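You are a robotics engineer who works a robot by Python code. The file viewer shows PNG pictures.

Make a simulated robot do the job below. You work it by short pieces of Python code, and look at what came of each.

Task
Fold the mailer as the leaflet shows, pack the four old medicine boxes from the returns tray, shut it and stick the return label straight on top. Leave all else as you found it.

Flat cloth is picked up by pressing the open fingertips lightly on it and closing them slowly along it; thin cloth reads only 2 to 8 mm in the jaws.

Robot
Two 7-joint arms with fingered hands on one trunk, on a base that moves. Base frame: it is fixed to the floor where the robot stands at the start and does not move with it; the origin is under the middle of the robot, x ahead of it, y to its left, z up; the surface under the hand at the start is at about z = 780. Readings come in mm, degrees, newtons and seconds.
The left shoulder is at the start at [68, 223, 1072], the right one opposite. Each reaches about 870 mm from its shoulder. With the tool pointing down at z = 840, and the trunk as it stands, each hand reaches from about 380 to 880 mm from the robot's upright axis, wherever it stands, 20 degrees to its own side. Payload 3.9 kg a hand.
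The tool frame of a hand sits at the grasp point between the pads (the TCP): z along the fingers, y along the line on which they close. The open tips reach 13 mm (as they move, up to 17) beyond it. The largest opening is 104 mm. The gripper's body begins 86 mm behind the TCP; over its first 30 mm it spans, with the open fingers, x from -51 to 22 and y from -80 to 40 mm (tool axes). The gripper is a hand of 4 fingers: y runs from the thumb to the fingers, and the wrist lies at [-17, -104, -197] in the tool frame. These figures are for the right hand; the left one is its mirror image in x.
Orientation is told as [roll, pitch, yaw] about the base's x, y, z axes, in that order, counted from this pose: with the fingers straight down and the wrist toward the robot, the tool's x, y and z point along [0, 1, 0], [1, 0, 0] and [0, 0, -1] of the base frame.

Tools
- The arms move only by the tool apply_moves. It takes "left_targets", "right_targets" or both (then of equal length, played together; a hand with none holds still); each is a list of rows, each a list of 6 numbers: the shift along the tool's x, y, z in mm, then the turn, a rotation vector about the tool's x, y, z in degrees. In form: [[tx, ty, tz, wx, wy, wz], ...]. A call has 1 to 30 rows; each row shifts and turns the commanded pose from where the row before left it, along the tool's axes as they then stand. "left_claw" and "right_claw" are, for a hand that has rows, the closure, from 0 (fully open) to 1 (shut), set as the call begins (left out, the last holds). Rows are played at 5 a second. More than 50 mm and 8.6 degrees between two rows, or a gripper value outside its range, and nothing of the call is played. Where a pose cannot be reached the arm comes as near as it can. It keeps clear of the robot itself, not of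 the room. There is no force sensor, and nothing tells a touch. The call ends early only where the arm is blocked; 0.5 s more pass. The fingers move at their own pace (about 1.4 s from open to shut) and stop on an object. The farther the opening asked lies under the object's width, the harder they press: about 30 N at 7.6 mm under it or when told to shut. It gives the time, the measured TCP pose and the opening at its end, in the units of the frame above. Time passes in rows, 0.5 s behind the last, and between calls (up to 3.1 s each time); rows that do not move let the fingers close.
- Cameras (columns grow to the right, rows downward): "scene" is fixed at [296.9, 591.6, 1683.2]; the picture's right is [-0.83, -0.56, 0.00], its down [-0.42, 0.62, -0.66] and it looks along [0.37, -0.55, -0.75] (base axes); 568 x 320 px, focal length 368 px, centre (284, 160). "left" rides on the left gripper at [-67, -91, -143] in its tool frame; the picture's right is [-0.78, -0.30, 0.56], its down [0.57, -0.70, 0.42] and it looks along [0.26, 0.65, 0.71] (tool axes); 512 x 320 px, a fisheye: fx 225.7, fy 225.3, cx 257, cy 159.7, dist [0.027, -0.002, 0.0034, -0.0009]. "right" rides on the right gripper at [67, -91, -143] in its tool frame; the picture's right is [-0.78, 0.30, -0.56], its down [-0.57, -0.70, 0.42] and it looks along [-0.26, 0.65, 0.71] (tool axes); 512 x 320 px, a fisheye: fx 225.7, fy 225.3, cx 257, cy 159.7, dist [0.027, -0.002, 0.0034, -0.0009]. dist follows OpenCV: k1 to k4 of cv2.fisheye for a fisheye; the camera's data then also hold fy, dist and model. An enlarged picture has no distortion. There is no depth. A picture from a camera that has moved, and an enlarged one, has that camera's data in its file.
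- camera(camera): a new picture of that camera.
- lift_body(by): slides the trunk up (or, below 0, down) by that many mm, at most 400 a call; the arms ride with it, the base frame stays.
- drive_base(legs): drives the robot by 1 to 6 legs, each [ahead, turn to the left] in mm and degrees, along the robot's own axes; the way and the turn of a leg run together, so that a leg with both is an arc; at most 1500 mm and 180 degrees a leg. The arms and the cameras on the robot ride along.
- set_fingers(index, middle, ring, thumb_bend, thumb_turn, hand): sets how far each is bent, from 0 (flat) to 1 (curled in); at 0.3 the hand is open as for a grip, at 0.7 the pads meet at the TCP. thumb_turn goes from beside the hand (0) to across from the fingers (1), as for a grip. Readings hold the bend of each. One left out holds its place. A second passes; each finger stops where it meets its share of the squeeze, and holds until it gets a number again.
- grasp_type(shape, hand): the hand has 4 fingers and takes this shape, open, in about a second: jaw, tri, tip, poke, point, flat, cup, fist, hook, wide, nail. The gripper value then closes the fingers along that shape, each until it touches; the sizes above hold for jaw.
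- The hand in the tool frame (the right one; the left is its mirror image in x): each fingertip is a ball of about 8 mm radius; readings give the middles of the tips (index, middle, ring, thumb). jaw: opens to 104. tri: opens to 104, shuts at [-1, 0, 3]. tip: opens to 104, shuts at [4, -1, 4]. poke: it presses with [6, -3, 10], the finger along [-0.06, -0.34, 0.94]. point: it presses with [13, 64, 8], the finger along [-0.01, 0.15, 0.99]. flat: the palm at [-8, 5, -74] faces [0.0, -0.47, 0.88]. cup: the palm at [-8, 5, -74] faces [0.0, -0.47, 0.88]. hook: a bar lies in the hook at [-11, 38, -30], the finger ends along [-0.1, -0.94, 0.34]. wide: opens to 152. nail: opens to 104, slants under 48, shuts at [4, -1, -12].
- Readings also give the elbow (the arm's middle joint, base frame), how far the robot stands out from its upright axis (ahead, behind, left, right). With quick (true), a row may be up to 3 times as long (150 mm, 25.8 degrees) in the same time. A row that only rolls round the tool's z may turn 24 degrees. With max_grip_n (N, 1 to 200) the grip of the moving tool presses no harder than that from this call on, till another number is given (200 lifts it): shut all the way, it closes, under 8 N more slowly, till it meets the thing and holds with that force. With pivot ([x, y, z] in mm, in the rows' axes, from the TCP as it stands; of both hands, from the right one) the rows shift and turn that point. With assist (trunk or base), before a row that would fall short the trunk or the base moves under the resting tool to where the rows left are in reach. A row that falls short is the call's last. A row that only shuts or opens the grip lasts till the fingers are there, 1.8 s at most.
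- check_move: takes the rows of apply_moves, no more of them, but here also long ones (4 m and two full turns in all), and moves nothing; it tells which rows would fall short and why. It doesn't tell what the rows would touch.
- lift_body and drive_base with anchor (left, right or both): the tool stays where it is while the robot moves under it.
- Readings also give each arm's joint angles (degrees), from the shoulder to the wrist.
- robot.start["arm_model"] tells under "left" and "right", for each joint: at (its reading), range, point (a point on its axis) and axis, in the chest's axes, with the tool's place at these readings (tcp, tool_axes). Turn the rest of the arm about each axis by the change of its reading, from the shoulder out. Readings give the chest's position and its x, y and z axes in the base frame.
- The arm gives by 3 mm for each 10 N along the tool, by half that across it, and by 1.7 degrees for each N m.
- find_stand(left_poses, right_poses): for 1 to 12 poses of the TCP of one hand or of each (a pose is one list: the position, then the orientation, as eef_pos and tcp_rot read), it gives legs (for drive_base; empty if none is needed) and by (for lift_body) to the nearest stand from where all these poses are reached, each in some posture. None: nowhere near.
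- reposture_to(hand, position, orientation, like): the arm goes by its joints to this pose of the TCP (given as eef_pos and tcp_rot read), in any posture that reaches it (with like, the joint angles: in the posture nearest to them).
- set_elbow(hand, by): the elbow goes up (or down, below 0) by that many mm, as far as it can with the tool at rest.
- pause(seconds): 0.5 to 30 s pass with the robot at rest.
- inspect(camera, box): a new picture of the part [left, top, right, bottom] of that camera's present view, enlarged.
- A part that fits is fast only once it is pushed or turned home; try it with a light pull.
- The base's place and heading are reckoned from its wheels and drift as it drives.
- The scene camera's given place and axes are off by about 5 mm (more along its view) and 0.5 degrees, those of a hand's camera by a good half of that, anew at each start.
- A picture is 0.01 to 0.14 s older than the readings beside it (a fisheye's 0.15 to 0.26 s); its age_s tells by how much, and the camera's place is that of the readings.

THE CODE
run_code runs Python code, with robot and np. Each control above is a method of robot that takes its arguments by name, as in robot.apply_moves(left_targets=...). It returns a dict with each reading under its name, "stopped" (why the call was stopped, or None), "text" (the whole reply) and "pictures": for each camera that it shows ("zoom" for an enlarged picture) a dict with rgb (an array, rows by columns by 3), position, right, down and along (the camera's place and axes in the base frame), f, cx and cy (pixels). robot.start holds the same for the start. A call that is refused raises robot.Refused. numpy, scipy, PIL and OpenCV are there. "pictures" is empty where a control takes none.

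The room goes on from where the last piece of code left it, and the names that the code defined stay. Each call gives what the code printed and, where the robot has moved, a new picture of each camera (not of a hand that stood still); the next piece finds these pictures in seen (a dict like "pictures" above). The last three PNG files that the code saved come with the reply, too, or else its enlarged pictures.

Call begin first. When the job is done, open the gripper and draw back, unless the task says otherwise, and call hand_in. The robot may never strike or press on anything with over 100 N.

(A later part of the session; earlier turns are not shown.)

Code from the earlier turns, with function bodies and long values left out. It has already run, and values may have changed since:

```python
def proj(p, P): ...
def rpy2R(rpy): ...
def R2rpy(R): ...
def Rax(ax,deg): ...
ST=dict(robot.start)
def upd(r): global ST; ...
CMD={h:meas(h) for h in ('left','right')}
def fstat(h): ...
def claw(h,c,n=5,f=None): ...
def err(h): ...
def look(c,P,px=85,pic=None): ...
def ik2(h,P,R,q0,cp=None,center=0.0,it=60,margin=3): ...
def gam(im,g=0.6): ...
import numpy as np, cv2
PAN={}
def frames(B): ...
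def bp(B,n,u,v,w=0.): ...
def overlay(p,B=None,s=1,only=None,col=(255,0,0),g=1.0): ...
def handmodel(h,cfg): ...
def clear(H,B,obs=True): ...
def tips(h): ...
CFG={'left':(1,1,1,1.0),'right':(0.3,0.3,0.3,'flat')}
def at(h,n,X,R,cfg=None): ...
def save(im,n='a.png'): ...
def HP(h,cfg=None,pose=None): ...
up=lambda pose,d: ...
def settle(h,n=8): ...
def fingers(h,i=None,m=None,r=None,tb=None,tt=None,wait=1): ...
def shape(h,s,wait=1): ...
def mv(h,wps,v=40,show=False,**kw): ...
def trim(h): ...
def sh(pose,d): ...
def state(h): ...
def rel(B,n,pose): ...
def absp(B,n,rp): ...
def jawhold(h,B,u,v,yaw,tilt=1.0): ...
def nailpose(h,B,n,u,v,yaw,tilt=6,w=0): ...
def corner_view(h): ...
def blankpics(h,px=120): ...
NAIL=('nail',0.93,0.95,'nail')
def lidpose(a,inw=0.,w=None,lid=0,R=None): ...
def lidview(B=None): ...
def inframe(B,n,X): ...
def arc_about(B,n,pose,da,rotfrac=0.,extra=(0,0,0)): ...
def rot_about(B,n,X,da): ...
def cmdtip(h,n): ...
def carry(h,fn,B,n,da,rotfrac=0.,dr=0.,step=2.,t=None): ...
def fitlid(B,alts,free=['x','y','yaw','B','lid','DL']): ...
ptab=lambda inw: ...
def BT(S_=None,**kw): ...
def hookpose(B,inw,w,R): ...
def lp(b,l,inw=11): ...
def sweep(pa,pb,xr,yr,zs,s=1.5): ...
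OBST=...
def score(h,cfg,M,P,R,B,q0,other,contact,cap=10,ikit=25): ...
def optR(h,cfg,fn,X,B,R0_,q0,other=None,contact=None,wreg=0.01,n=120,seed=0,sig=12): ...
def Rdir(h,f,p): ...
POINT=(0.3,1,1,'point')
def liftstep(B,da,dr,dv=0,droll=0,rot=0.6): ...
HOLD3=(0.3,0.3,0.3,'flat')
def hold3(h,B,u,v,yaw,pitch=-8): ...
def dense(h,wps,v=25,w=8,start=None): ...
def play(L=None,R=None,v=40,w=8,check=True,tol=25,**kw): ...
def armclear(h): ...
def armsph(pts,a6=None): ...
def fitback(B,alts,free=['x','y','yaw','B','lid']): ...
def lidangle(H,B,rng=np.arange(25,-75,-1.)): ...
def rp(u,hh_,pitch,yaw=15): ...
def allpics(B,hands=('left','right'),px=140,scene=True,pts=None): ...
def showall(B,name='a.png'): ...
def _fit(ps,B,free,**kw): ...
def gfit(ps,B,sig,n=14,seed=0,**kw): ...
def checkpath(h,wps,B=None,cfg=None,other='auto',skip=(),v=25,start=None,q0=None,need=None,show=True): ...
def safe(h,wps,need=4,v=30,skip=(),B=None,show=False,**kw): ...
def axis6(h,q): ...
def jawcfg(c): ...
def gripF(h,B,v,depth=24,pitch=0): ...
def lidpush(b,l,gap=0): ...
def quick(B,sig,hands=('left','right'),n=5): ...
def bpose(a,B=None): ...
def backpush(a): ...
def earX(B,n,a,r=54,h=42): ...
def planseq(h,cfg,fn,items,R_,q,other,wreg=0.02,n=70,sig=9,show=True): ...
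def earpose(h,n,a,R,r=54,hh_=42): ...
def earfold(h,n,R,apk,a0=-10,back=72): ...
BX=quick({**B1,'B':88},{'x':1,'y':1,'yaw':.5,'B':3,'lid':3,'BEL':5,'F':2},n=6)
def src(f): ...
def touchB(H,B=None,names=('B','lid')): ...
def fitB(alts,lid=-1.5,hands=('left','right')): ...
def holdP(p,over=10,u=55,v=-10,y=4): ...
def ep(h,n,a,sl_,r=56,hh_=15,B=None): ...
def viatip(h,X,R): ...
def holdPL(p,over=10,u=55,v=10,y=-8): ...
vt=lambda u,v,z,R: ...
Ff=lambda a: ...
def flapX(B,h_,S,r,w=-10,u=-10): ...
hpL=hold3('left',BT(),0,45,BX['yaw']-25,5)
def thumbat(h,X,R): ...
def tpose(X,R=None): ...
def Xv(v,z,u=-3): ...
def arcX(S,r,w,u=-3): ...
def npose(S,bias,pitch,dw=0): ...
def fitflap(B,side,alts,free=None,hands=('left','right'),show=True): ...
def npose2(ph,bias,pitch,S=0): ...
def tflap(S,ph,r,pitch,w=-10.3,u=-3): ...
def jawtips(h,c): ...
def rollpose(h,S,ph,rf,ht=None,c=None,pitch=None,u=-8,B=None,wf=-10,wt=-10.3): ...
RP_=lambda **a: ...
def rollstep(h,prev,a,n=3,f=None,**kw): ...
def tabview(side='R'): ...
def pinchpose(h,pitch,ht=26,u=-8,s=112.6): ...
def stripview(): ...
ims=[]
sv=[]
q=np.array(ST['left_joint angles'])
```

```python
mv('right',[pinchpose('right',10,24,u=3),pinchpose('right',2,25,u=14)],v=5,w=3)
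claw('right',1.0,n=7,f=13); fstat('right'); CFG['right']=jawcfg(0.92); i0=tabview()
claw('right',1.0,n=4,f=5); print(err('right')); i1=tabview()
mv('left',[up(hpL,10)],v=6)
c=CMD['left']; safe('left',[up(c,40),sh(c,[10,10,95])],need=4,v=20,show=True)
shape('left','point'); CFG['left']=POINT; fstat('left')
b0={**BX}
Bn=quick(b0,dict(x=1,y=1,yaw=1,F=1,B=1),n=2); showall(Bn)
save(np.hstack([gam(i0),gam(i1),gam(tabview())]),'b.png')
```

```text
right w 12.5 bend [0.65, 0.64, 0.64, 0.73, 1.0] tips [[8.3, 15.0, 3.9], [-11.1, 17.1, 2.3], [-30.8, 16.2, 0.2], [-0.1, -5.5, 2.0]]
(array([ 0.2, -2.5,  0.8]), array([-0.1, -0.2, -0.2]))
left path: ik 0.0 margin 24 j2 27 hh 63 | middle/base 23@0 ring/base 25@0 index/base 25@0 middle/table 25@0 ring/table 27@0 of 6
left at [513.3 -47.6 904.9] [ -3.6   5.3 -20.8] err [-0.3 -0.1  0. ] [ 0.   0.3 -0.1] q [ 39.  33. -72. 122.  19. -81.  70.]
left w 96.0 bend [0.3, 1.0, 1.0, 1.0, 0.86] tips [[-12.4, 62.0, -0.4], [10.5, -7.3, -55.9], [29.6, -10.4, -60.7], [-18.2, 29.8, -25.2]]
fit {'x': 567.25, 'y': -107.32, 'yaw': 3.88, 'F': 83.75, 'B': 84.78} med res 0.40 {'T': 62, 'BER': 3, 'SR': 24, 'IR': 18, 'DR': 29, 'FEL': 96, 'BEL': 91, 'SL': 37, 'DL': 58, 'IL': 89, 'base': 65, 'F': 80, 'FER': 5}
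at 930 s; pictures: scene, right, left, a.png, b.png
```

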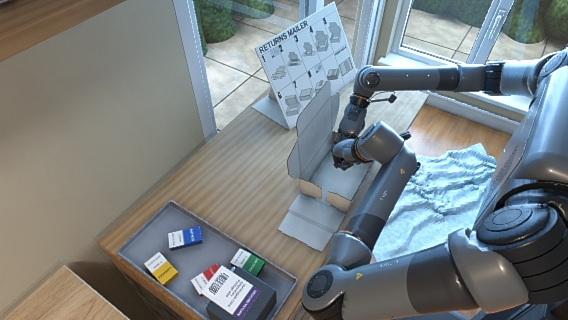

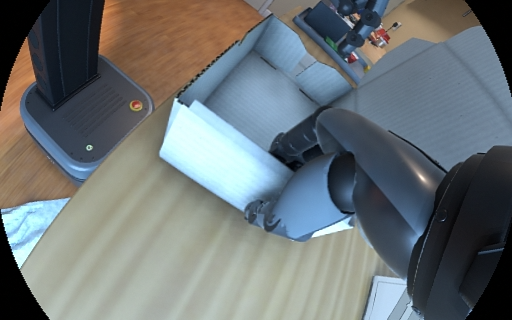

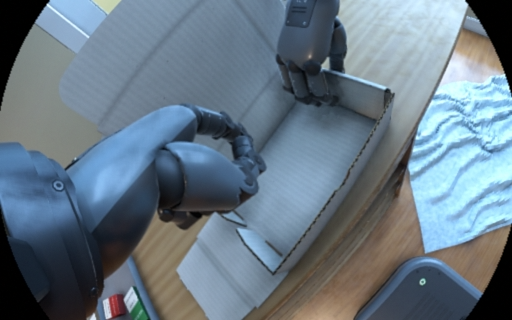

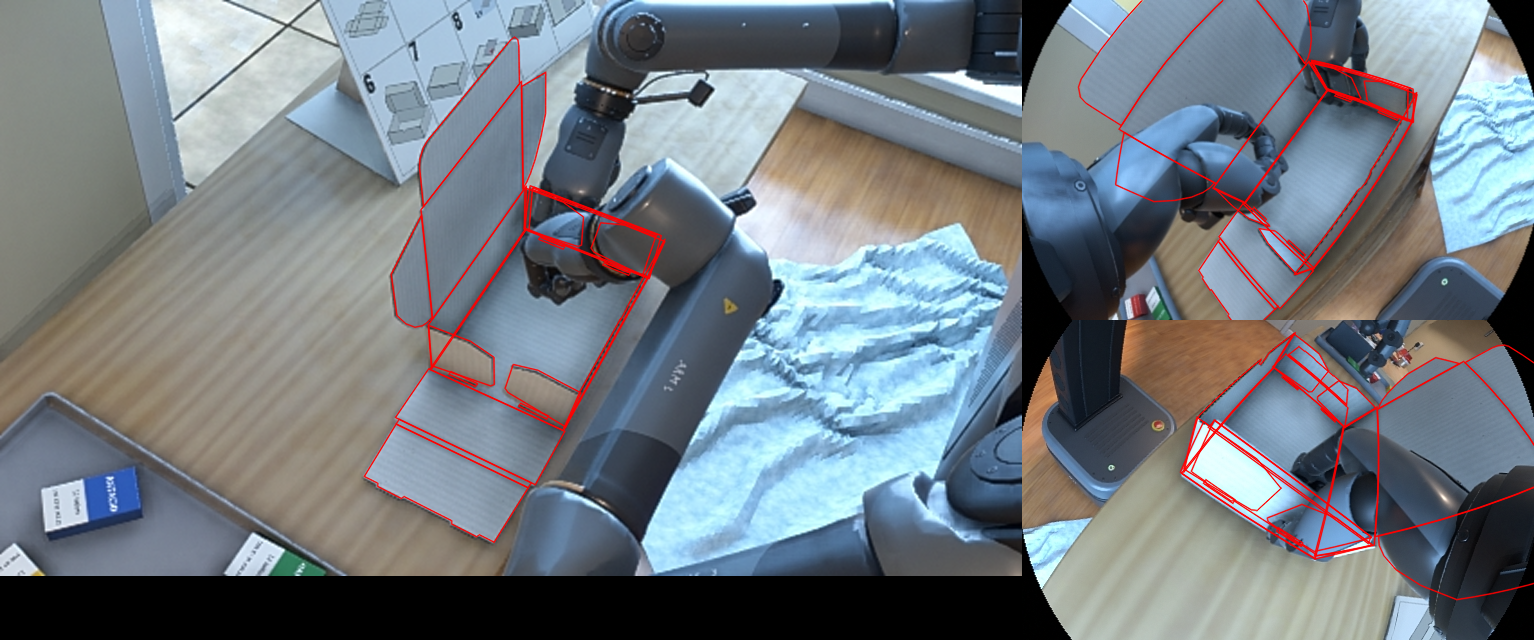

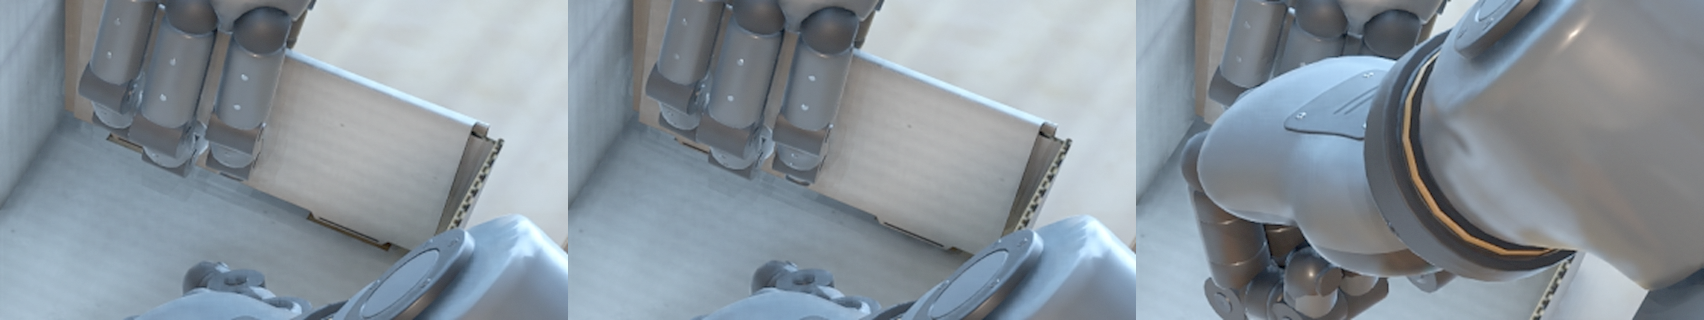

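```python
BX.update({k:Bn[k] for k in('x','y','yaw','F','B')})
RL_=rpy2R([0,12,-25]); tI=np.array(ST['left_fingertips'][0])
def toppose(h,u,s,hgt,R,t): sg=-1 if h=='left' else 1; return bp(BT(),'base',u,sg*s,hgt)-R@t,R
p0=toppose('left',-44,109,92,RL_,tI)
safe('left',[toppose('left',-44,40,115,RL_,tI),toppose('left',-44,109,108,RL_,tI),p0],need=4,v=20,show=True); trim('left')
print(np.round(inframe(BT(),'base',tips('left')[0]),1), np.round([inframe(BT(),'base',t) for t in tips('right')],1))
X=bp(BX,'base',-44,-110,72)
pa=look('left',X,px=90); pb=look('right',X,px=90); pc=look('scene',X,px=60); only=['SR','RR','IR']
def mark(p,B,Xs,s=1.0,only=None):
    im=overlay(p,B,s,only=only).copy()
    import cv2
    for X in Xs:
        u,v=proj(p,X); cv2.circle(im,(int(u*s),int(v*s)),4,(0,255,0),1)
    return im
save(np.hstack([mark(pa,BX,[tips('left')[0]],1.2,only),mark(pb,BX,[tips('left')[0]],1.2,only)])); save(gam(pc['rgb']),'b.png')
```

```text
left path: ik 0.0 margin 23 j2 30 hh 28 | index/RR 11@12 index/IR 11@12 index/SR 14@12 index/FER 16@12 index/F 32@12 of 12
left at [ 480.8 -180.9  887.2] [ -0.1  12.3 -25. ] err [-0.1  1.2  0.4] [0.  0.3 0. ] q [ 50.   6. -78.  99.  26. -87.  71.]
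[ -44.8 -108.    91.7] [[   4.8  -98.1   23.4]
 [  23.2  -97.9   22.9]
 [  43.3  -98.3   26.5]
 [  12.1 -121.1   25.5]]
at 933 s; pictures: scene, left, a.png, b.png
```

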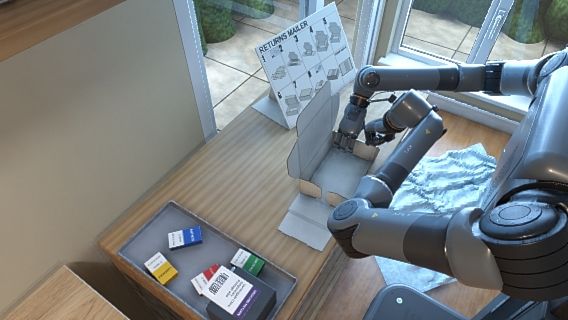

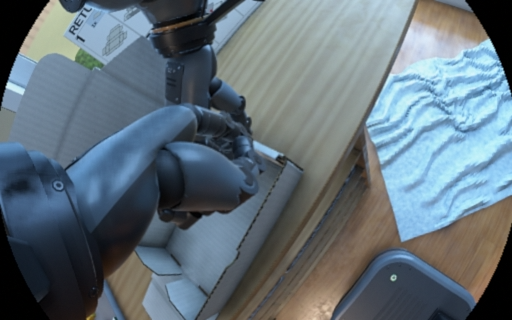

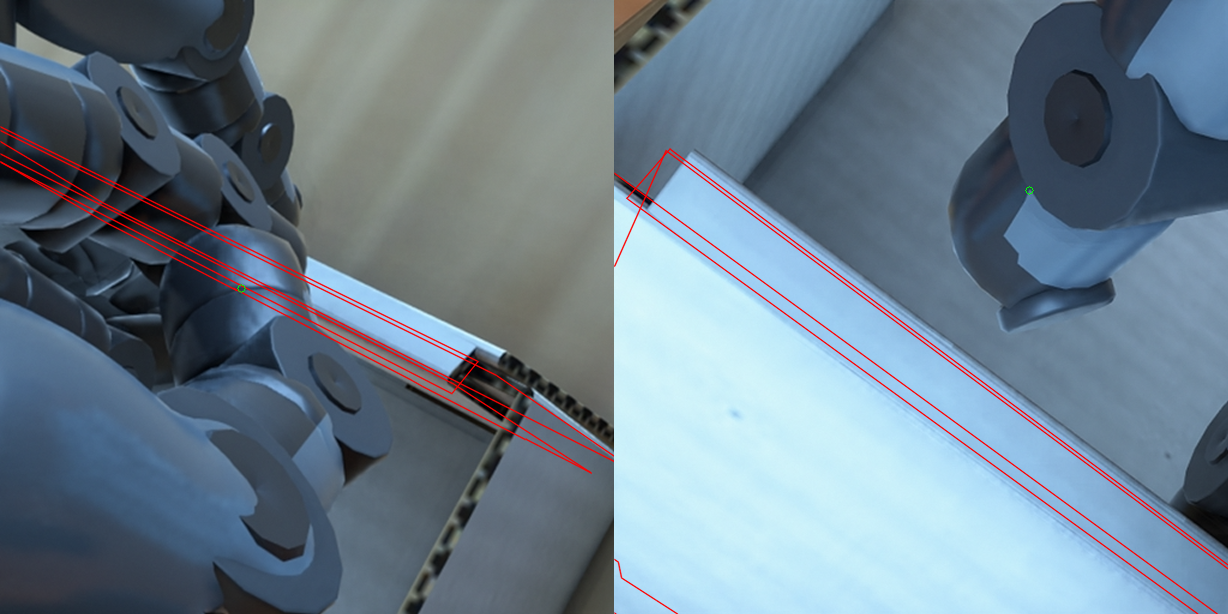

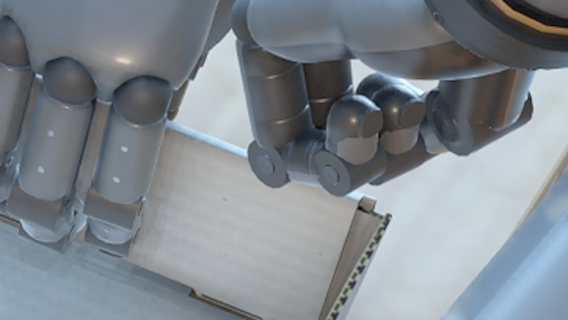

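```python
def tabzoom(u=-39,sg=-1): return gam(look('scene',bp(BX,'base',u,sg*109,14),px=40)['rgb'])
def stripR(): return look('right',bp(BX,'base',-60,-110,70),px=80)['rgb']
ims=[];sv=[]
for hg in (82,77,72,67):
    mv('left',[toppose('left',-44,110.3,hg,RL_,tI)],v=3); e=err('left'); print(hg,np.round(inframe(BT(),'base',tips('left')[0]),1),np.round(e[0],1),np.round(e[1],1),ST['left_fingertips'][0],ST['right_gripper_width'])
    ims.append(tabzoom()); sv.append(stripR())
save(np.vstack([np.hstack(ims[:2]),np.hstack(ims[2:])])); save(np.hstack(sv)[:,:],'b.png')
```

```text
82 [ -45.7 -111.2   81.1] [-1.6 -1.1 -0.8] [ 0.   0.1 -0. ] [-12.4, 62.0, -0.4] 11.8
77 [ -45.1 -111.8   75.9] [-1.5 -0.4 -1. ] [-0.1  0.  -0.2] [-13.1, 63.0, -0.5] 11.8
72 [ -45.5 -114.6   74.3] [-2.1 -2.3  1.9] [-0.5 -0.4 -0.2] [-13.6, 63.7, -0.4] 11.8
67 [ -44.8 -115.1   74.2] [-0.4 -3.2  5.8] [-0.8 -0.8 -0.3] [-13.5, 62.5, -0.6] 11.8
at 937 s; pictures: scene, left, a.png
```

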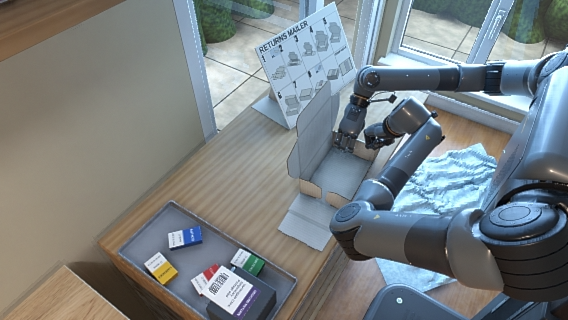

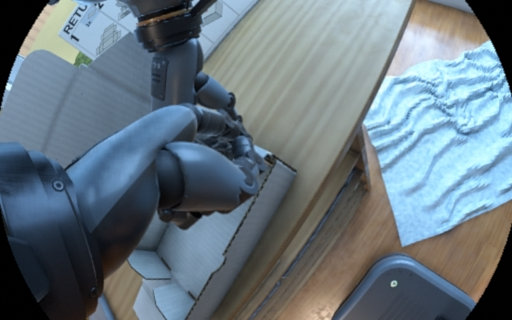

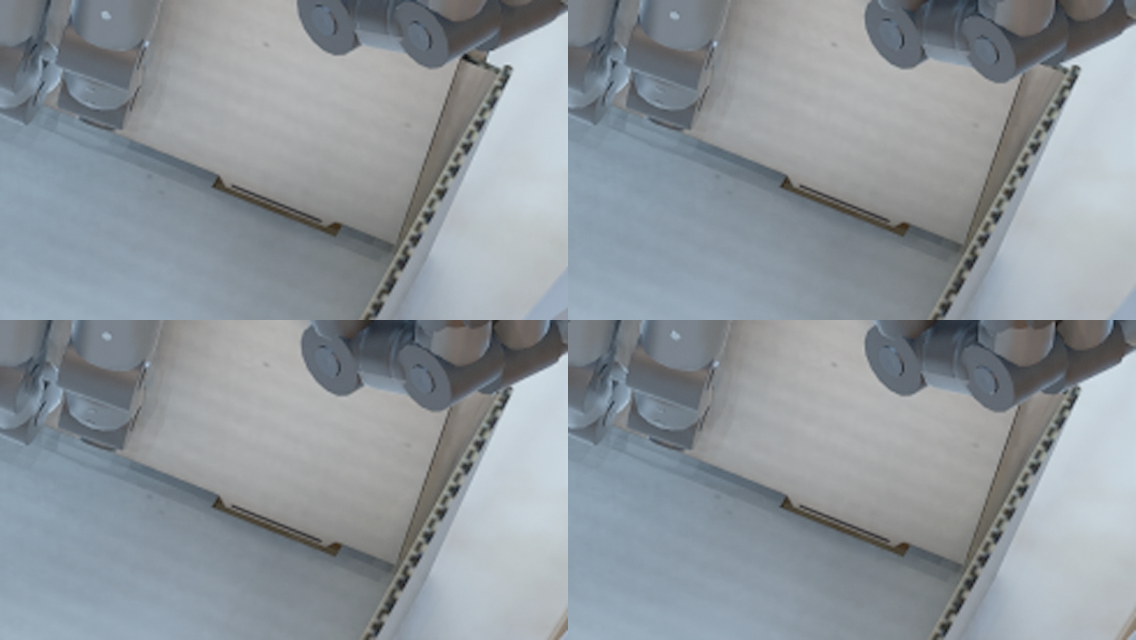

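```python
mv('left',[toppose('left',-44,110.3,84,RL_,tI),toppose('left',-44,105.5,84,RL_,tI)],v=4)
ims=[];sv=[]
for hg,s in ((78,105.5),(73,105.3),(68,104.8),(63,104.2)):
    mv('left',[toppose('left',-44,s,hg,RL_,tI)],v=3); e=err('left'); print(hg,np.round(inframe(BT(),'base',tips('left')[0]),1),np.round(e[0],1),np.round(e[1],1),ST['left_fingertips'][0],ST['right_gripper_width'])
    ims.append(tabzoom()); sv.append(stripR())
save(np.vstack([np.hstack(ims[:2]),np.hstack(ims[2:])])); save(np.hstack([s[::4//3 or 1,:][60:460,60:460] for s in sv]),'c.png')
```

```text
78 [ -44.8 -106.2   79.4] [-0.6 -0.5  1.8] [-0.  -0.  -0.2] [-12.4, 62.1, 0.0] 12.1
73 [ -44.1 -107.8   78.8] [-0.7 -1.1  5.3] [-0.7 -0.6 -0. ] [-13.2, 63.1, -0.1] 12.1
68 [ -44.2 -108.4   76.5] [-0.7 -2.1  6.9] [-1.3 -1.4 -0.1] [-13.2, 63.1, -0.1] 11.8
63 [ -45.  -108.    75.9] [-1.5 -2.1 10.4] [-1.7 -2.1 -0.3] [-13.2, 63.1, -0.1] 10.6
at 942 s; pictures: scene, left, a.png, c.png
```

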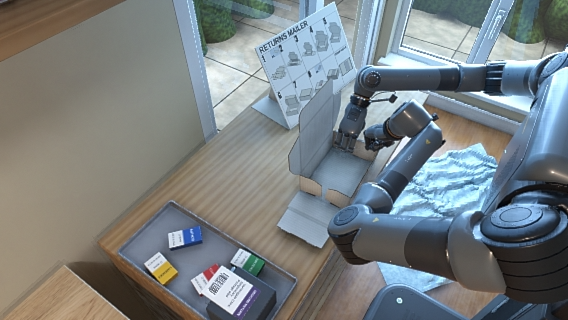

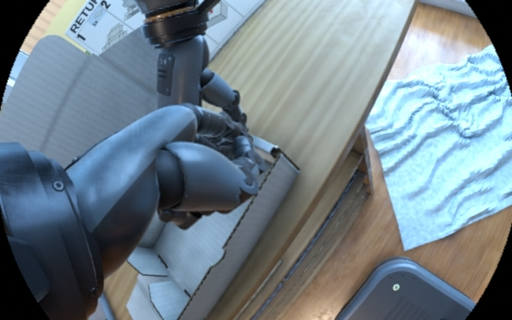

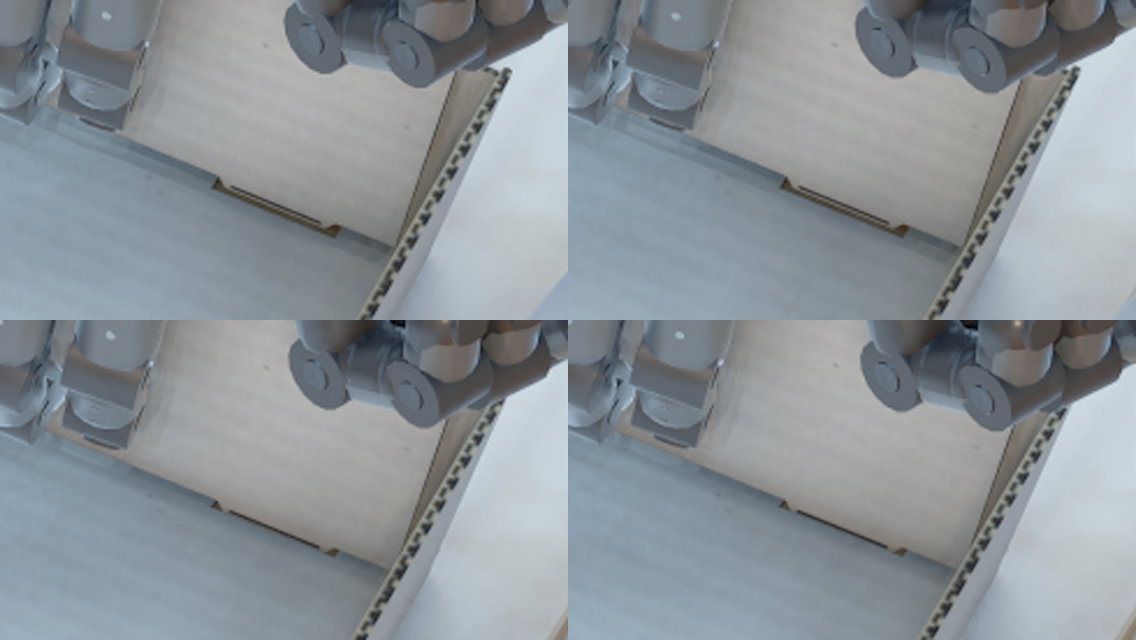

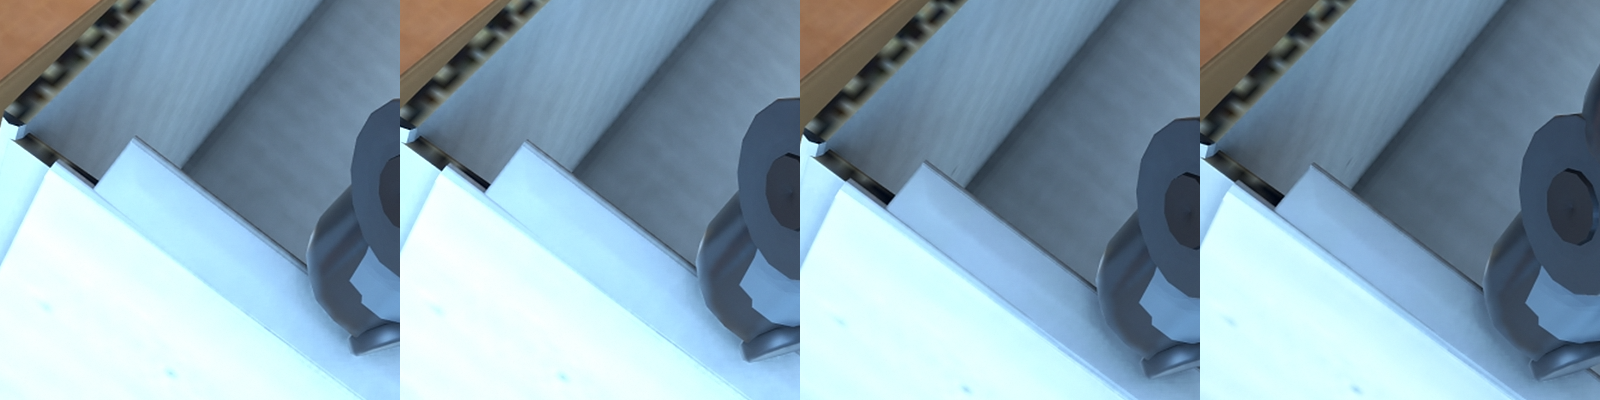

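```python
ims=[];sv=[]
for hg,s in ((63,101.8),(58,100.8),(53,100),(48,99.2)):
    mv('left',[toppose('left',-44,s,hg,RL_,tI)],v=3); e=err('left'); print(hg,np.round(inframe(BT(),'base',tips('left')[0]),1),np.round(e[0],1),np.round(e[1],1),ST['left_fingertips'][0],ST['right_gripper_width'])
    ims.append(tabzoom()); sv.append(stripR())
    if inframe(BT(),'base',tips('left')[0])[2]<72: break
while len(ims)<4: ims.append(ims[-1])
save(np.vstack([np.hstack(ims[:2]),np.hstack(ims[2:])])); save(np.hstack([s[60:460,60:460] for s in sv]),'c.png')
```

```text
63 [ -44.  -108.3   75.4] [-1.8 -4.2  9.7] [-1.8 -2.2 -0.3] [-13.0, 64.6, -0.5] 10.6
58 [ -44.9 -108.4   76.8] [-2.8 -5.2 15.1] [-2.4 -2.7 -0.3] [-13.0, 64.6, -0.5] 10.6
53 [ -44.7 -107.9   75.5] [-2.6 -5.4 17.9] [-2.9 -3.4 -0.4] [-13.0, 64.6, -0.5] 9.7
48 [ -44.1 -108.4   75.5] [-2.2 -6.8 21.1] [-3.6 -4.1 -0.9] [-12.2, 64.7, -1.1] 10.1
at 945 s; pictures: scene, left, a.png, c.png
```

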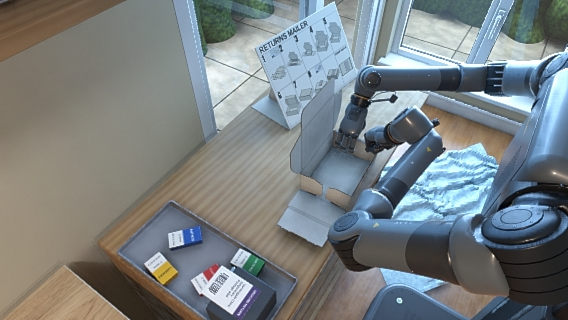

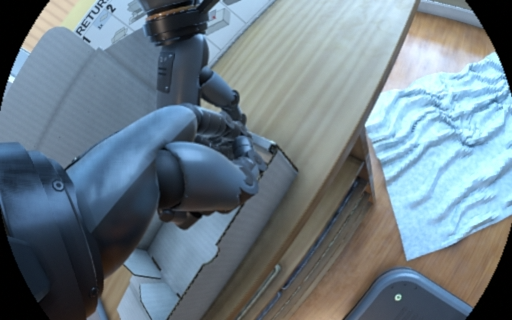

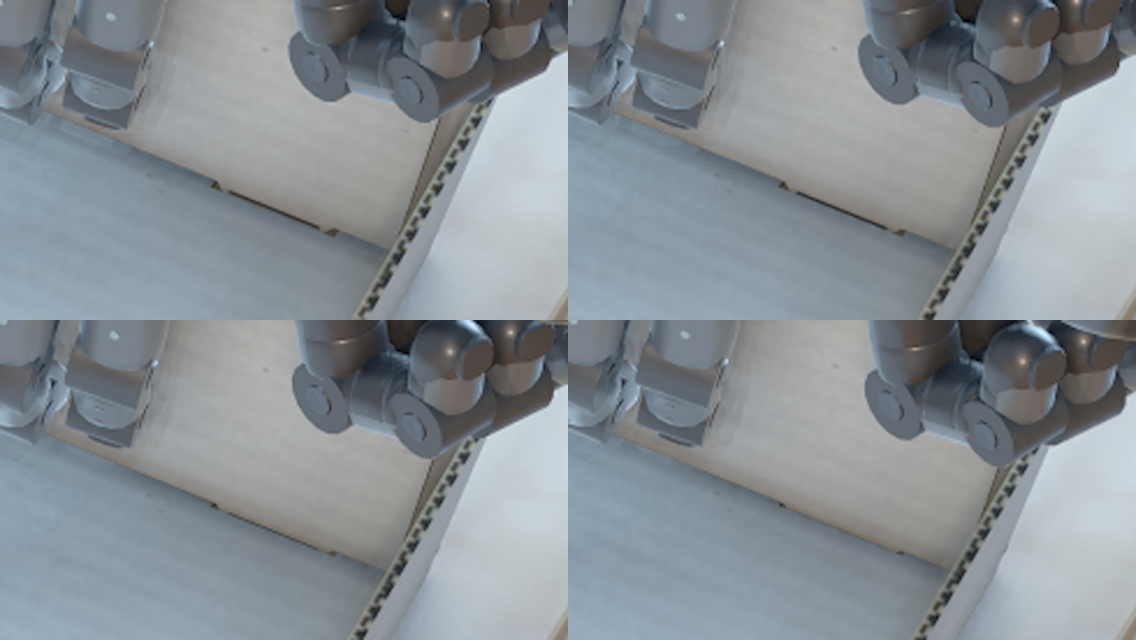

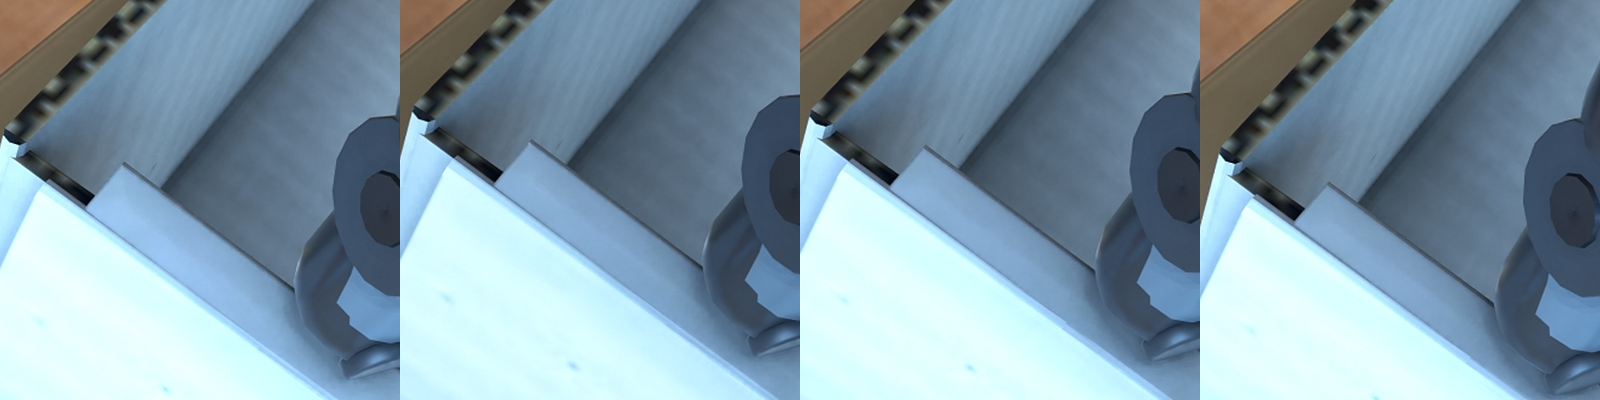

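```python
mv('left',[toppose('left',-44,s,hg,RL_,tI) for hg,s in ((53,100),(58,101.5),(63,103),(68,104.5),(73,105.5),(80,106),(92,106))],v=3)
ims=[tabzoom()]
claw('right',1.0,n=3,f=2); ims.append(tabzoom())
claw('right',0.82,n=4,f=8); ims.append(tabzoom())
claw('right',0.6,n=5); upd(robot.pause(seconds=1.5)); ims.append(tabzoom()); CFG['right']=jawcfg(0.6)
save(np.vstack([np.hstack(ims[:2]),np.hstack(ims[2:])]))
```

```text
at 955 s; pictures: scene, right, left, a.png
```

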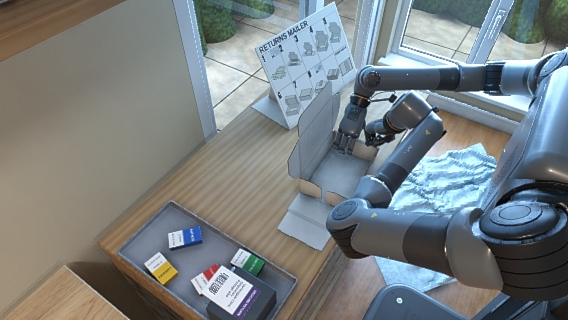

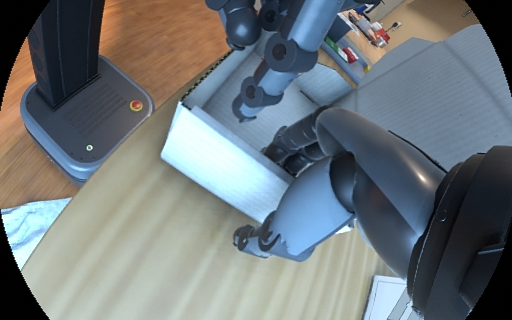

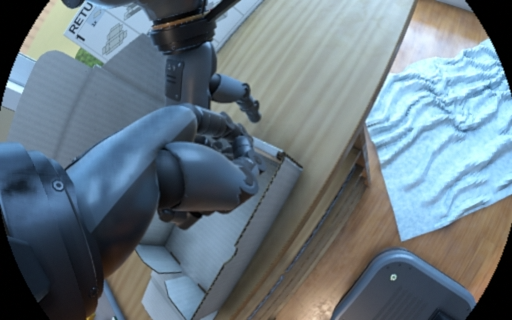

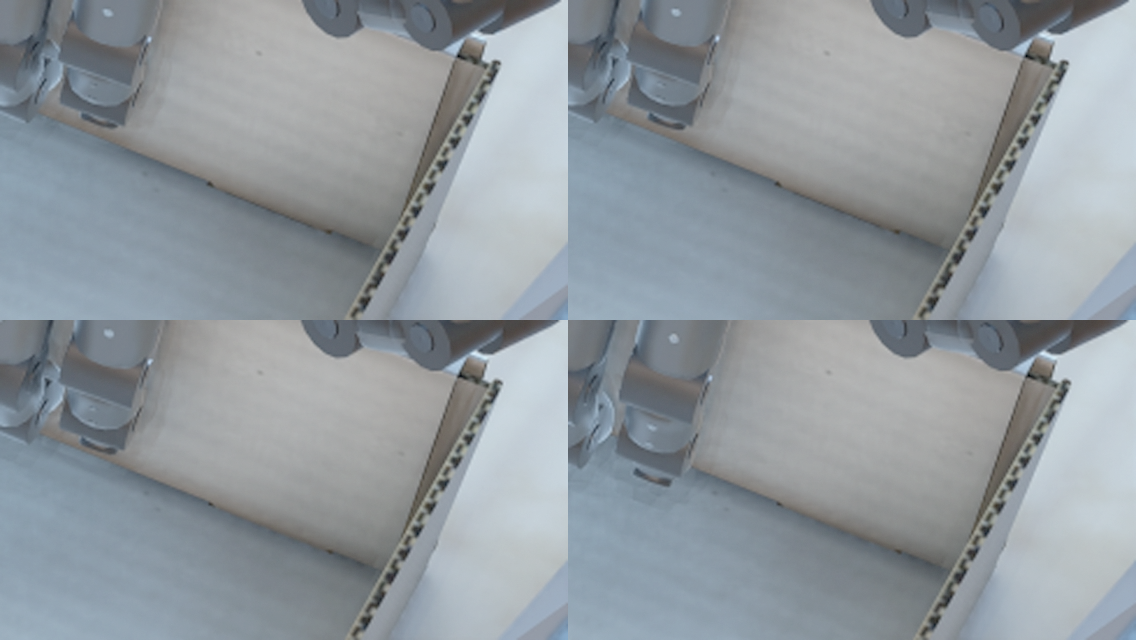

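```python
BX.update(SR=90,RR=92,IR=88)
c=CMD['left']
safe('left',[sh(c,[0,10,20]),(np.array([520,0,915.]),rpy2R([0,5,-25])),(np.array([545,150,900.]),rpy2R([0,0,-50]))],need=4,v=30,show=True)
c=CMD['right']; mv('right',[up(c,40),up(c,75)],v=20)
Bn=quick(BX,dict(x=2,y=2,yaw=1,F=2,B=2,SR=1),n=5); showall(Bn)
save(np.hstack([gam(look('scene',bp(Bn,'base',0,-109,30),px=70)['rgb']),gam(look('scene',bp(Bn,'base',0,129,30),px=70)['rgb'])]),'b.png')
```

```text
left path: ik 0.0 margin 12 j2 71 hh 23 | index/RR 24@0 index/IR 25@0 index/SR 27@0 index/FER 28@0 index/F 39@0 of 24
left at [544.5 151.  898.7] [ -0.2  -0.2 -50.1] err [-0.5  1.  -1.3] [-0.3  0.  -0.1] q [ 35.  78. -66. 132.  47. -37.  24.]
fit {'x': 568.85, 'y': -107.5, 'yaw': 3.46, 'F': 84.68, 'B': 86.0, 'SR': 95.37} med res 0.55 {'T': 62, 'BER': 15, 'SR': 52, 'IR': 71, 'DR': 29, 'F': 126, 'FEL': 91, 'DL': 70, 'FER': 30, 'base': 81, 'BEL': 83, 'SL': 34, 'IL': 86}
at 959 s; pictures: scene, right, left, a.png, b.png
```

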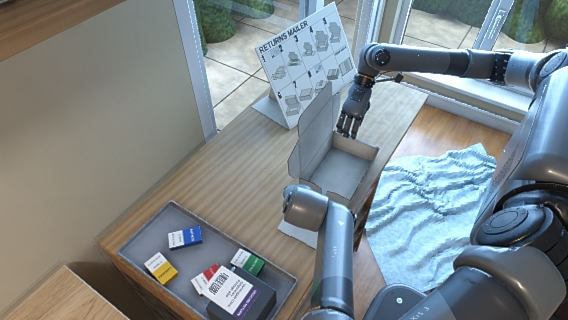

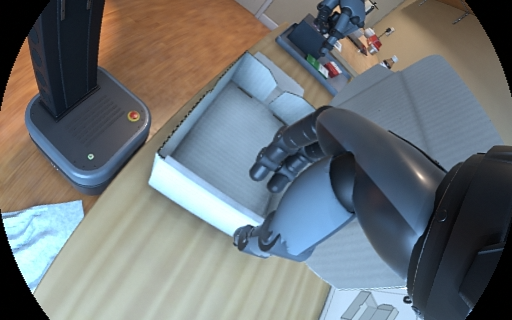

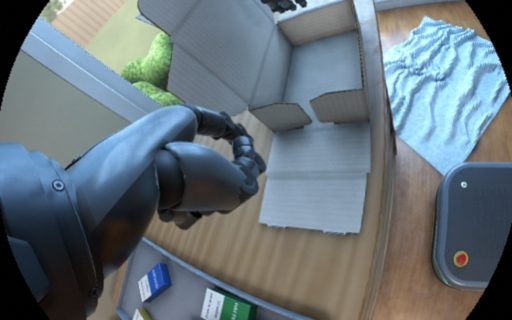

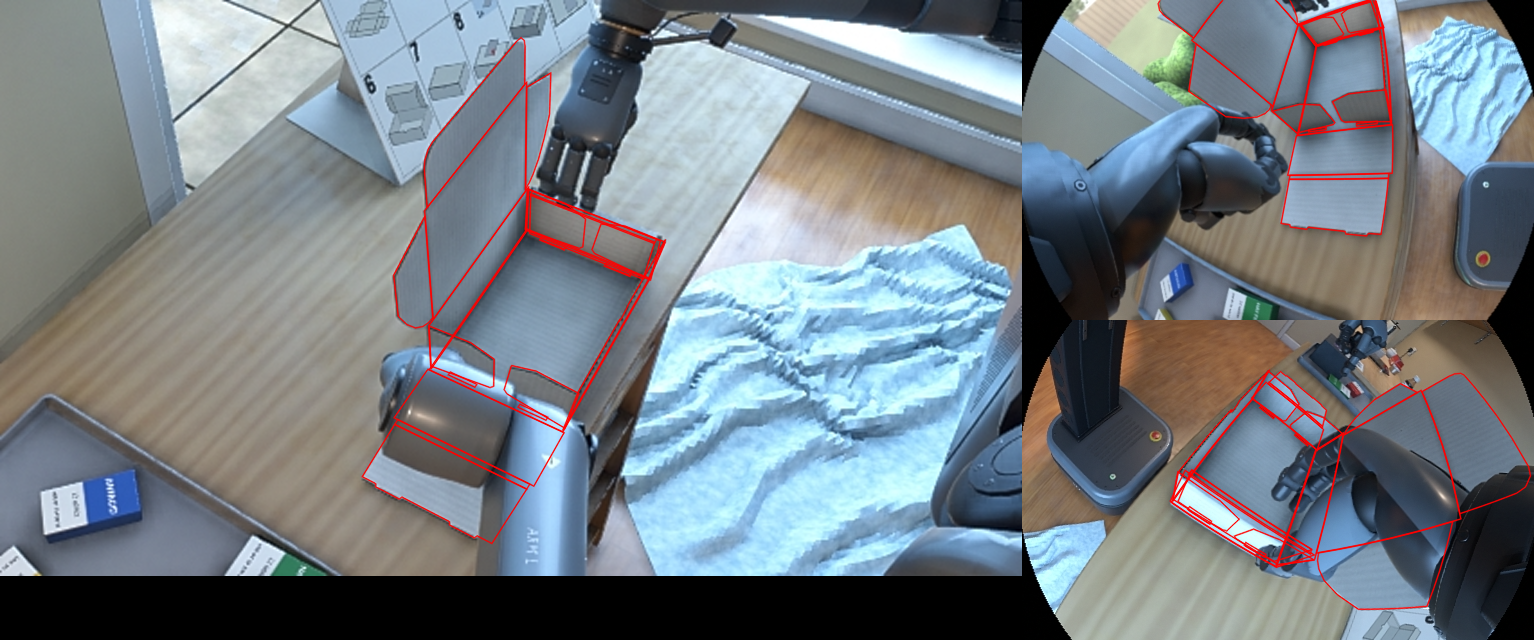

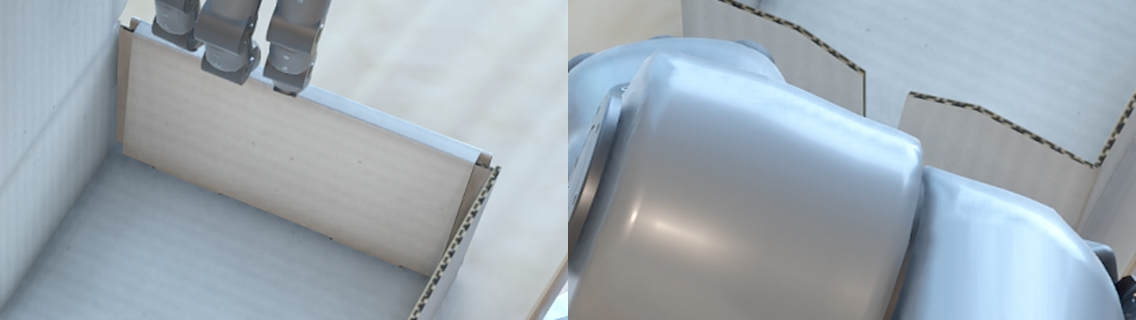

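```python
BX.update({k:Bn[k] for k in('x','y','yaw','F','B')}); BX['SR']=90
hpR=hold3('right',BT(),0,-45,BX['yaw']+22,5)
c=CMD['right']
safe('right',[up(c,15),sh(hpR,[-5,-30,105])],need=8,v=25,show=True)
shape('right','flat'); fingers('right',0.3,0.3,0.3); CFG['right']=HOLD3; fstat('right')
safe('right',[sh(hpR,[0,0,85]),up(hpR,14)],need=4,v=20); trim('right'); mv('right',[up(hpR,-14)],v=4,show=True); print(np.round(tips('right')[:3,2],1))
RnL=rpy2R([0,-8,BX['yaw']-88])
P,_=at('left','thumb',flapX(BX,'left',0,160,w=70),RnL,NAIL)
safe('left',[(P,RnL)],need=10,v=25,show=True)
shape('left','nail'); claw('left',0.56,n=6); settle('left'); CFG['left']=NAIL; fstat('left')
Bn=quick(BX,dict(x=1,y=1,yaw=1,F=1,B=1),n=2); showall(Bn)
```

```text
right path: ik 0.0 margin 5 j2 80 hh 250 | palm/DR 31@0 palm/lid 31@0 palm/T 32@0 ring/lid 33@0 ring/DR 38@0 of 9
right at [ 508.7 -200.2  903.7] [ 3.4  4.9 25.4] err [ 0.3 -2.  -1.2] [-0.  -0.1 -0.1] q [ -9.  60. -20. 138.  39. -64.  25.]
right w 42.5 bend [0.3, 0.19, 0.3, 0.74, 0.0] tips [[11.6, 58.7, 2.6], [-11.3, 77.0, 2.8], [-34.4, 60.7, -0.4], [41.0, 55.7, -46.6]]
right path: ik 0.0 margin 6 j2 68 hh 189 | middle/base 14@7 ring/base 16@7 index/base 16@7 middle/table 16@7 ring/table 18@7 of 7
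right at [ 511.9 -166.6  793.7] [ 2.7  2.2 25.2] err [-1.5  1.6  7.8] [ 0.5 -2.9 -0.2] q [ -8.  48. -36. 122.  21. -51.  25.]
[789.4 788.8 790.1]
left path: ik 0.0 margin 15 j2 76 hh 166 | index/SL 59@4 index/RL 59@4 index/IL 59@4 index/table 61@4 index/FEL 65@4 of 4
left at [545.7 132.5 842.3] [ -0.2  -8.1 -84.8] err [-0.7 -0.9 -1.8] [-0.1  0.2 -0.3] q [ 45.  69. -71. 113. 106. -34. -54.]
left w 45.5 bend [0.62, 0.93, 0.95, 0.4, 1.0] tips [[-9.8, 30.2, -11.6], [10.9, -2.7, -46.2], [29.7, -7.5, -53.2], [-1.2, -31.4, -12.4]]
fit {'x': 569.52, 'y': -105.6, 'yaw': 3.13, 'F': 85.69, 'B': 85.83} med res 0.55 {'T': 53, 'BER': 40, 'SR': 26, 'IR': 68, 'DR': 56, 'F': 73, 'FEL': 90, 'BEL': 51, 'DL': 42, 'base': 73, 'SL': 22, 'IL': 28, 'FER': 9}
at 983 s; pictures: scene, right, left, a.png
```

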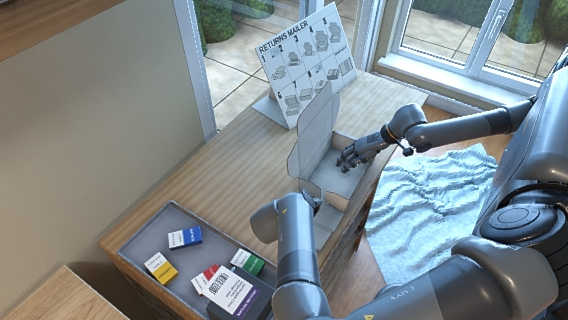

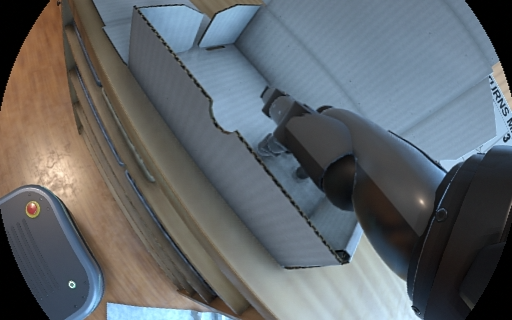

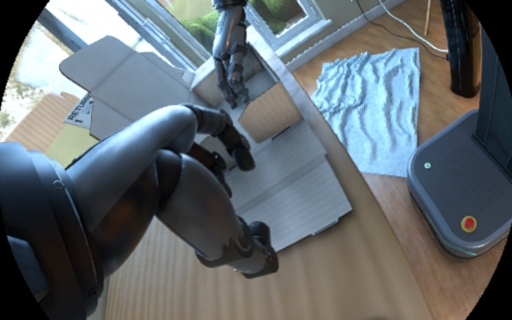

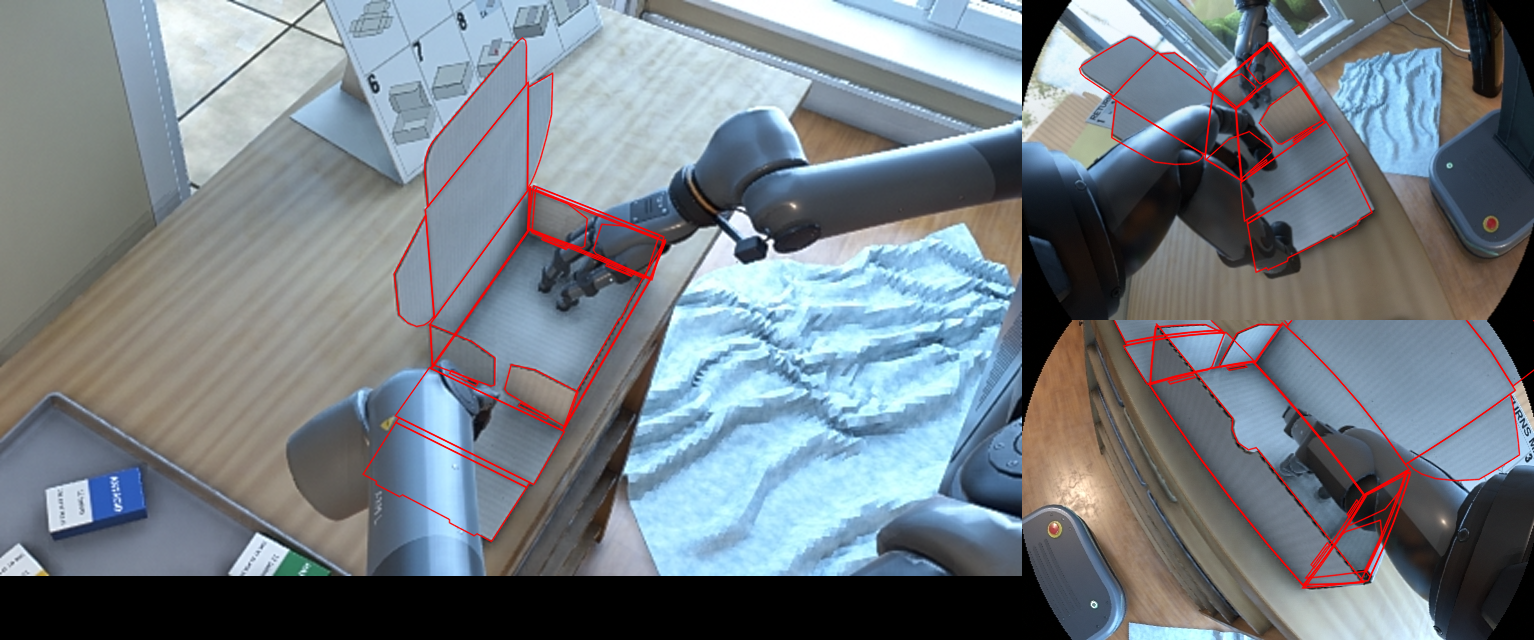

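```python
BX.update({k:Bn[k] for k in('x','y','yaw','F','B')})
print(OBST.keys() if hasattr(OBST,'keys') else OBST)
RnL=rpy2R([0,-8,BX['yaw']-88]); axL=frames(BT())['base'][0][:,0]
tL=np.array([-0.8,-31.5,-13.0]); tNL=tL+[0,4.5,8.2]
def tposeL(X,R=None):
    R=RnL if R is None else R; return np.array(X,float)-R@tL,R
print(R2rpy(Rax(axL,-15)@RnL).round())
q=np.array(ST['left_joint angles'])
for ph,pt in ((0,-8),(15,-20),(30,-26),(60,-26)):
    R=Rax(axL,pt+8)@RnL; X=bp(BT(RL=ph/2,IL=ph/2),'IL',-3,254,-2); P=(X-R@tNL,R)
    H=HP('left',pose=P); q,e,pts,mg=ik2('left',*P,q,center=0.1); H['arm']=armsph(*axis6('left',q))
    c=clear(H,BT(RL=ph/2,IL=ph/2)); print(ph,np.round(q),round(mg),sorted([(round(d),a) for a,d in c.items() if a[1] not in PAN])[:5])
mv('left',[tposeL(Xv(278,815)),tposeL(Xv(276,797))],v=15); trim('left')
for z in (793,791,789.5,788,786.5,785):
    mv('left',[tposeL(Xv(276,z))],v=3); e=err('left'); zt=tips('left')[3][2]; print(z,np.round(tips('left')[3],1),np.round(e[0],1),np.round(e[1],1),ST['left_fingertips'][3])
    zc=z
    if zt<788.6: break
zc-=1.0
for v in (270,266,263,260):
    mv('left',[tposeL(Xv(v,zc))],v=2)
    e=err('left'); print(v,np.round(inframe(BT(),'base',tips('left')[3]),1),np.round(e[0],1),np.round(e[1],1),ST['left_fingertips'][3])
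p=look('left',bp(BX,'IL',-25,257),px=90); save(overlay(p,BX,1.0,g=0.7))
```

```text
dict_keys(['table', 'tray', 'disp', 'leaflet', 'foot'])
[ -1. -23. -85.]
0 [ 18.  46. -42. 101.  83. -54. -57.] 43 [(-1, ('thumb', 'table')), (7, ('index', 'table')), (20, ('middle', 'table')), (26, ('ring', 'table')), (57, ('thumb', 'tray'))]
15 [  9.  36. -25.  99.  89. -64. -70.] 45 [(10, ('thumb', 'table')), (35, ('index', 'table')), (42, ('middle', 'table')), (46, ('wrist', 'disp')), (48, ('ring', 'table'))]
30 [  7.  32. -18.  98.  92. -68. -73.] 46 [(23, ('thumb', 'table')), (44, ('wrist', 'disp')), (57, ('index', 'table')), (60, ('middle', 'table')), (62, ('cam', 'disp'))]
60 [  8.  34. -21. 103.  91. -66. -67.] 41 [(48, ('thumb', 'table')), (76, ('wrist', 'disp')), (82, ('index', 'table')), (85, ('middle', 'table')), (91, ('ring', 'table'))]
793 [552.2 168.7 792.4] [ 0.8 -0.9  0.1] [-0.1 -0.3 -0.6] [-1.2, -31.4, -12.4]
791 [552.3 168.4 790.5] [ 1.  -1.2  0.1] [ 0.  -0.4 -0.5] [-1.2, -31.4, -12.4]
789.5 [552.5 168.5 789.5] [ 1.2 -1.1  0.6] [ 0.  -0.4 -0.5] [-1.2, -31.4, -12.4]
788 [551.7 169.2 788.2] [ 0.4 -0.4  0.8] [ 0.  -0.4 -0.5] [-1.2, -31.4, -12.4]
270 [ -2.7 270.3   6. ] [0.5 0.6 1.8] [ 0.1 -0.4 -0.5] [-1.2, -31.4, -12.4]
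266 [ -1.4 268.2   6. ] [-0.   1.4  1.2] [ 0.1 -0.2 -0.5] [0.5, -32.3, -13.2]
263 [ -2.4 265.2   6.4] [0.3 2.  1.3] [ 0.4 -0.3 -0.5] [-0.8, -31.8, -13.2]
260 [ -2.7 264.7   7.7] [-0.1  4.5  2.6] [ 0.4 -0.3 -0.3] [-0.8, -31.8, -13.2]
at 991 s; pictures: scene, left, a.png
```

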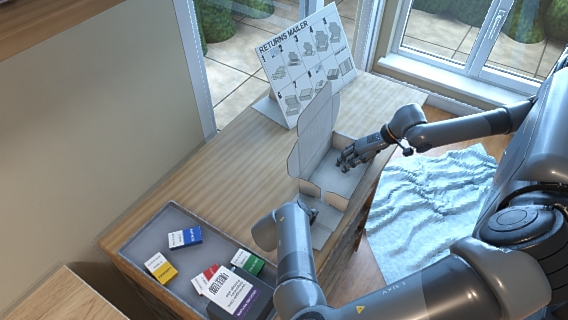

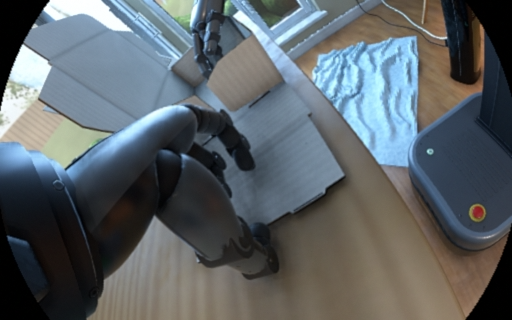

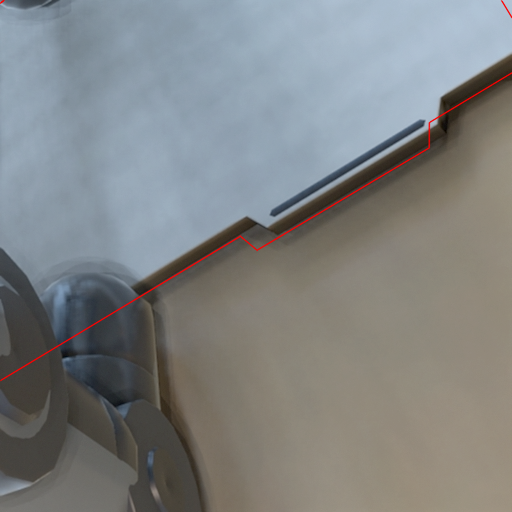

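```python
N0=inframe(BT(),'IL',CMD['left'][0]+CMD['left'][1]@tNL); print(N0)
def nposeL(ph,bias,pitch,S=0):
    R=Rax(axL,pitch+8)@RnL; X=bp(BT(SL=S,RL=ph/2,IL=ph/2),'IL',N0[0],N0[1]-bias,N0[2]); return X-R@tNL,R
ims=[]
for seq in ([(0.6,0,-8),(3,0,-8),(6,0.2,-11),(10,0.3,-15),(15,0.4,-20)],[(20,0.5,-24),(25,0.5,-26),(30,0.5,-27)],[(35,0.5,-27),(40,0.5,-27)]):
    mv('left',[nposeL(*s) for s in seq],v=3,w=2); ph=seq[-1][0]; Bq={**BX,'RL':ph/2,'IL':ph/2}
    e=err('left'); print(ph,np.round(inframe(BT(Bq),'IL',tips('left')[3]),1),np.round(e[0],1),np.round(e[1],1),ST['left_fingertips'][3])
    p=look('left',bp(Bq,'IL',-25,257),px=110); ims.append(overlay(p,Bq,1.0,g=0.7))
save(np.hstack(ims))
```

```text
[ -2.8 254.4  -2.8]
15 [ -1.8 266.1  -0.3] [ 1.2  4.7 -1.1] [0.5 0.  0.2] [-1.0, -30.9, -13.0]
30 [ -2.2 265.1  -4.9] [ 0.6  3.7 -0.7] [ 0.5 -0.2 -0. ] [-0.9, -31.4, -11.8]
40 [ -1.5 264.8  -5.5] [0.5 2.3 0.3] [ 0.5 -0.2 -0. ] [0.1, -31.9, -12.2]
at 997 s; pictures: scene, left, a.png
```

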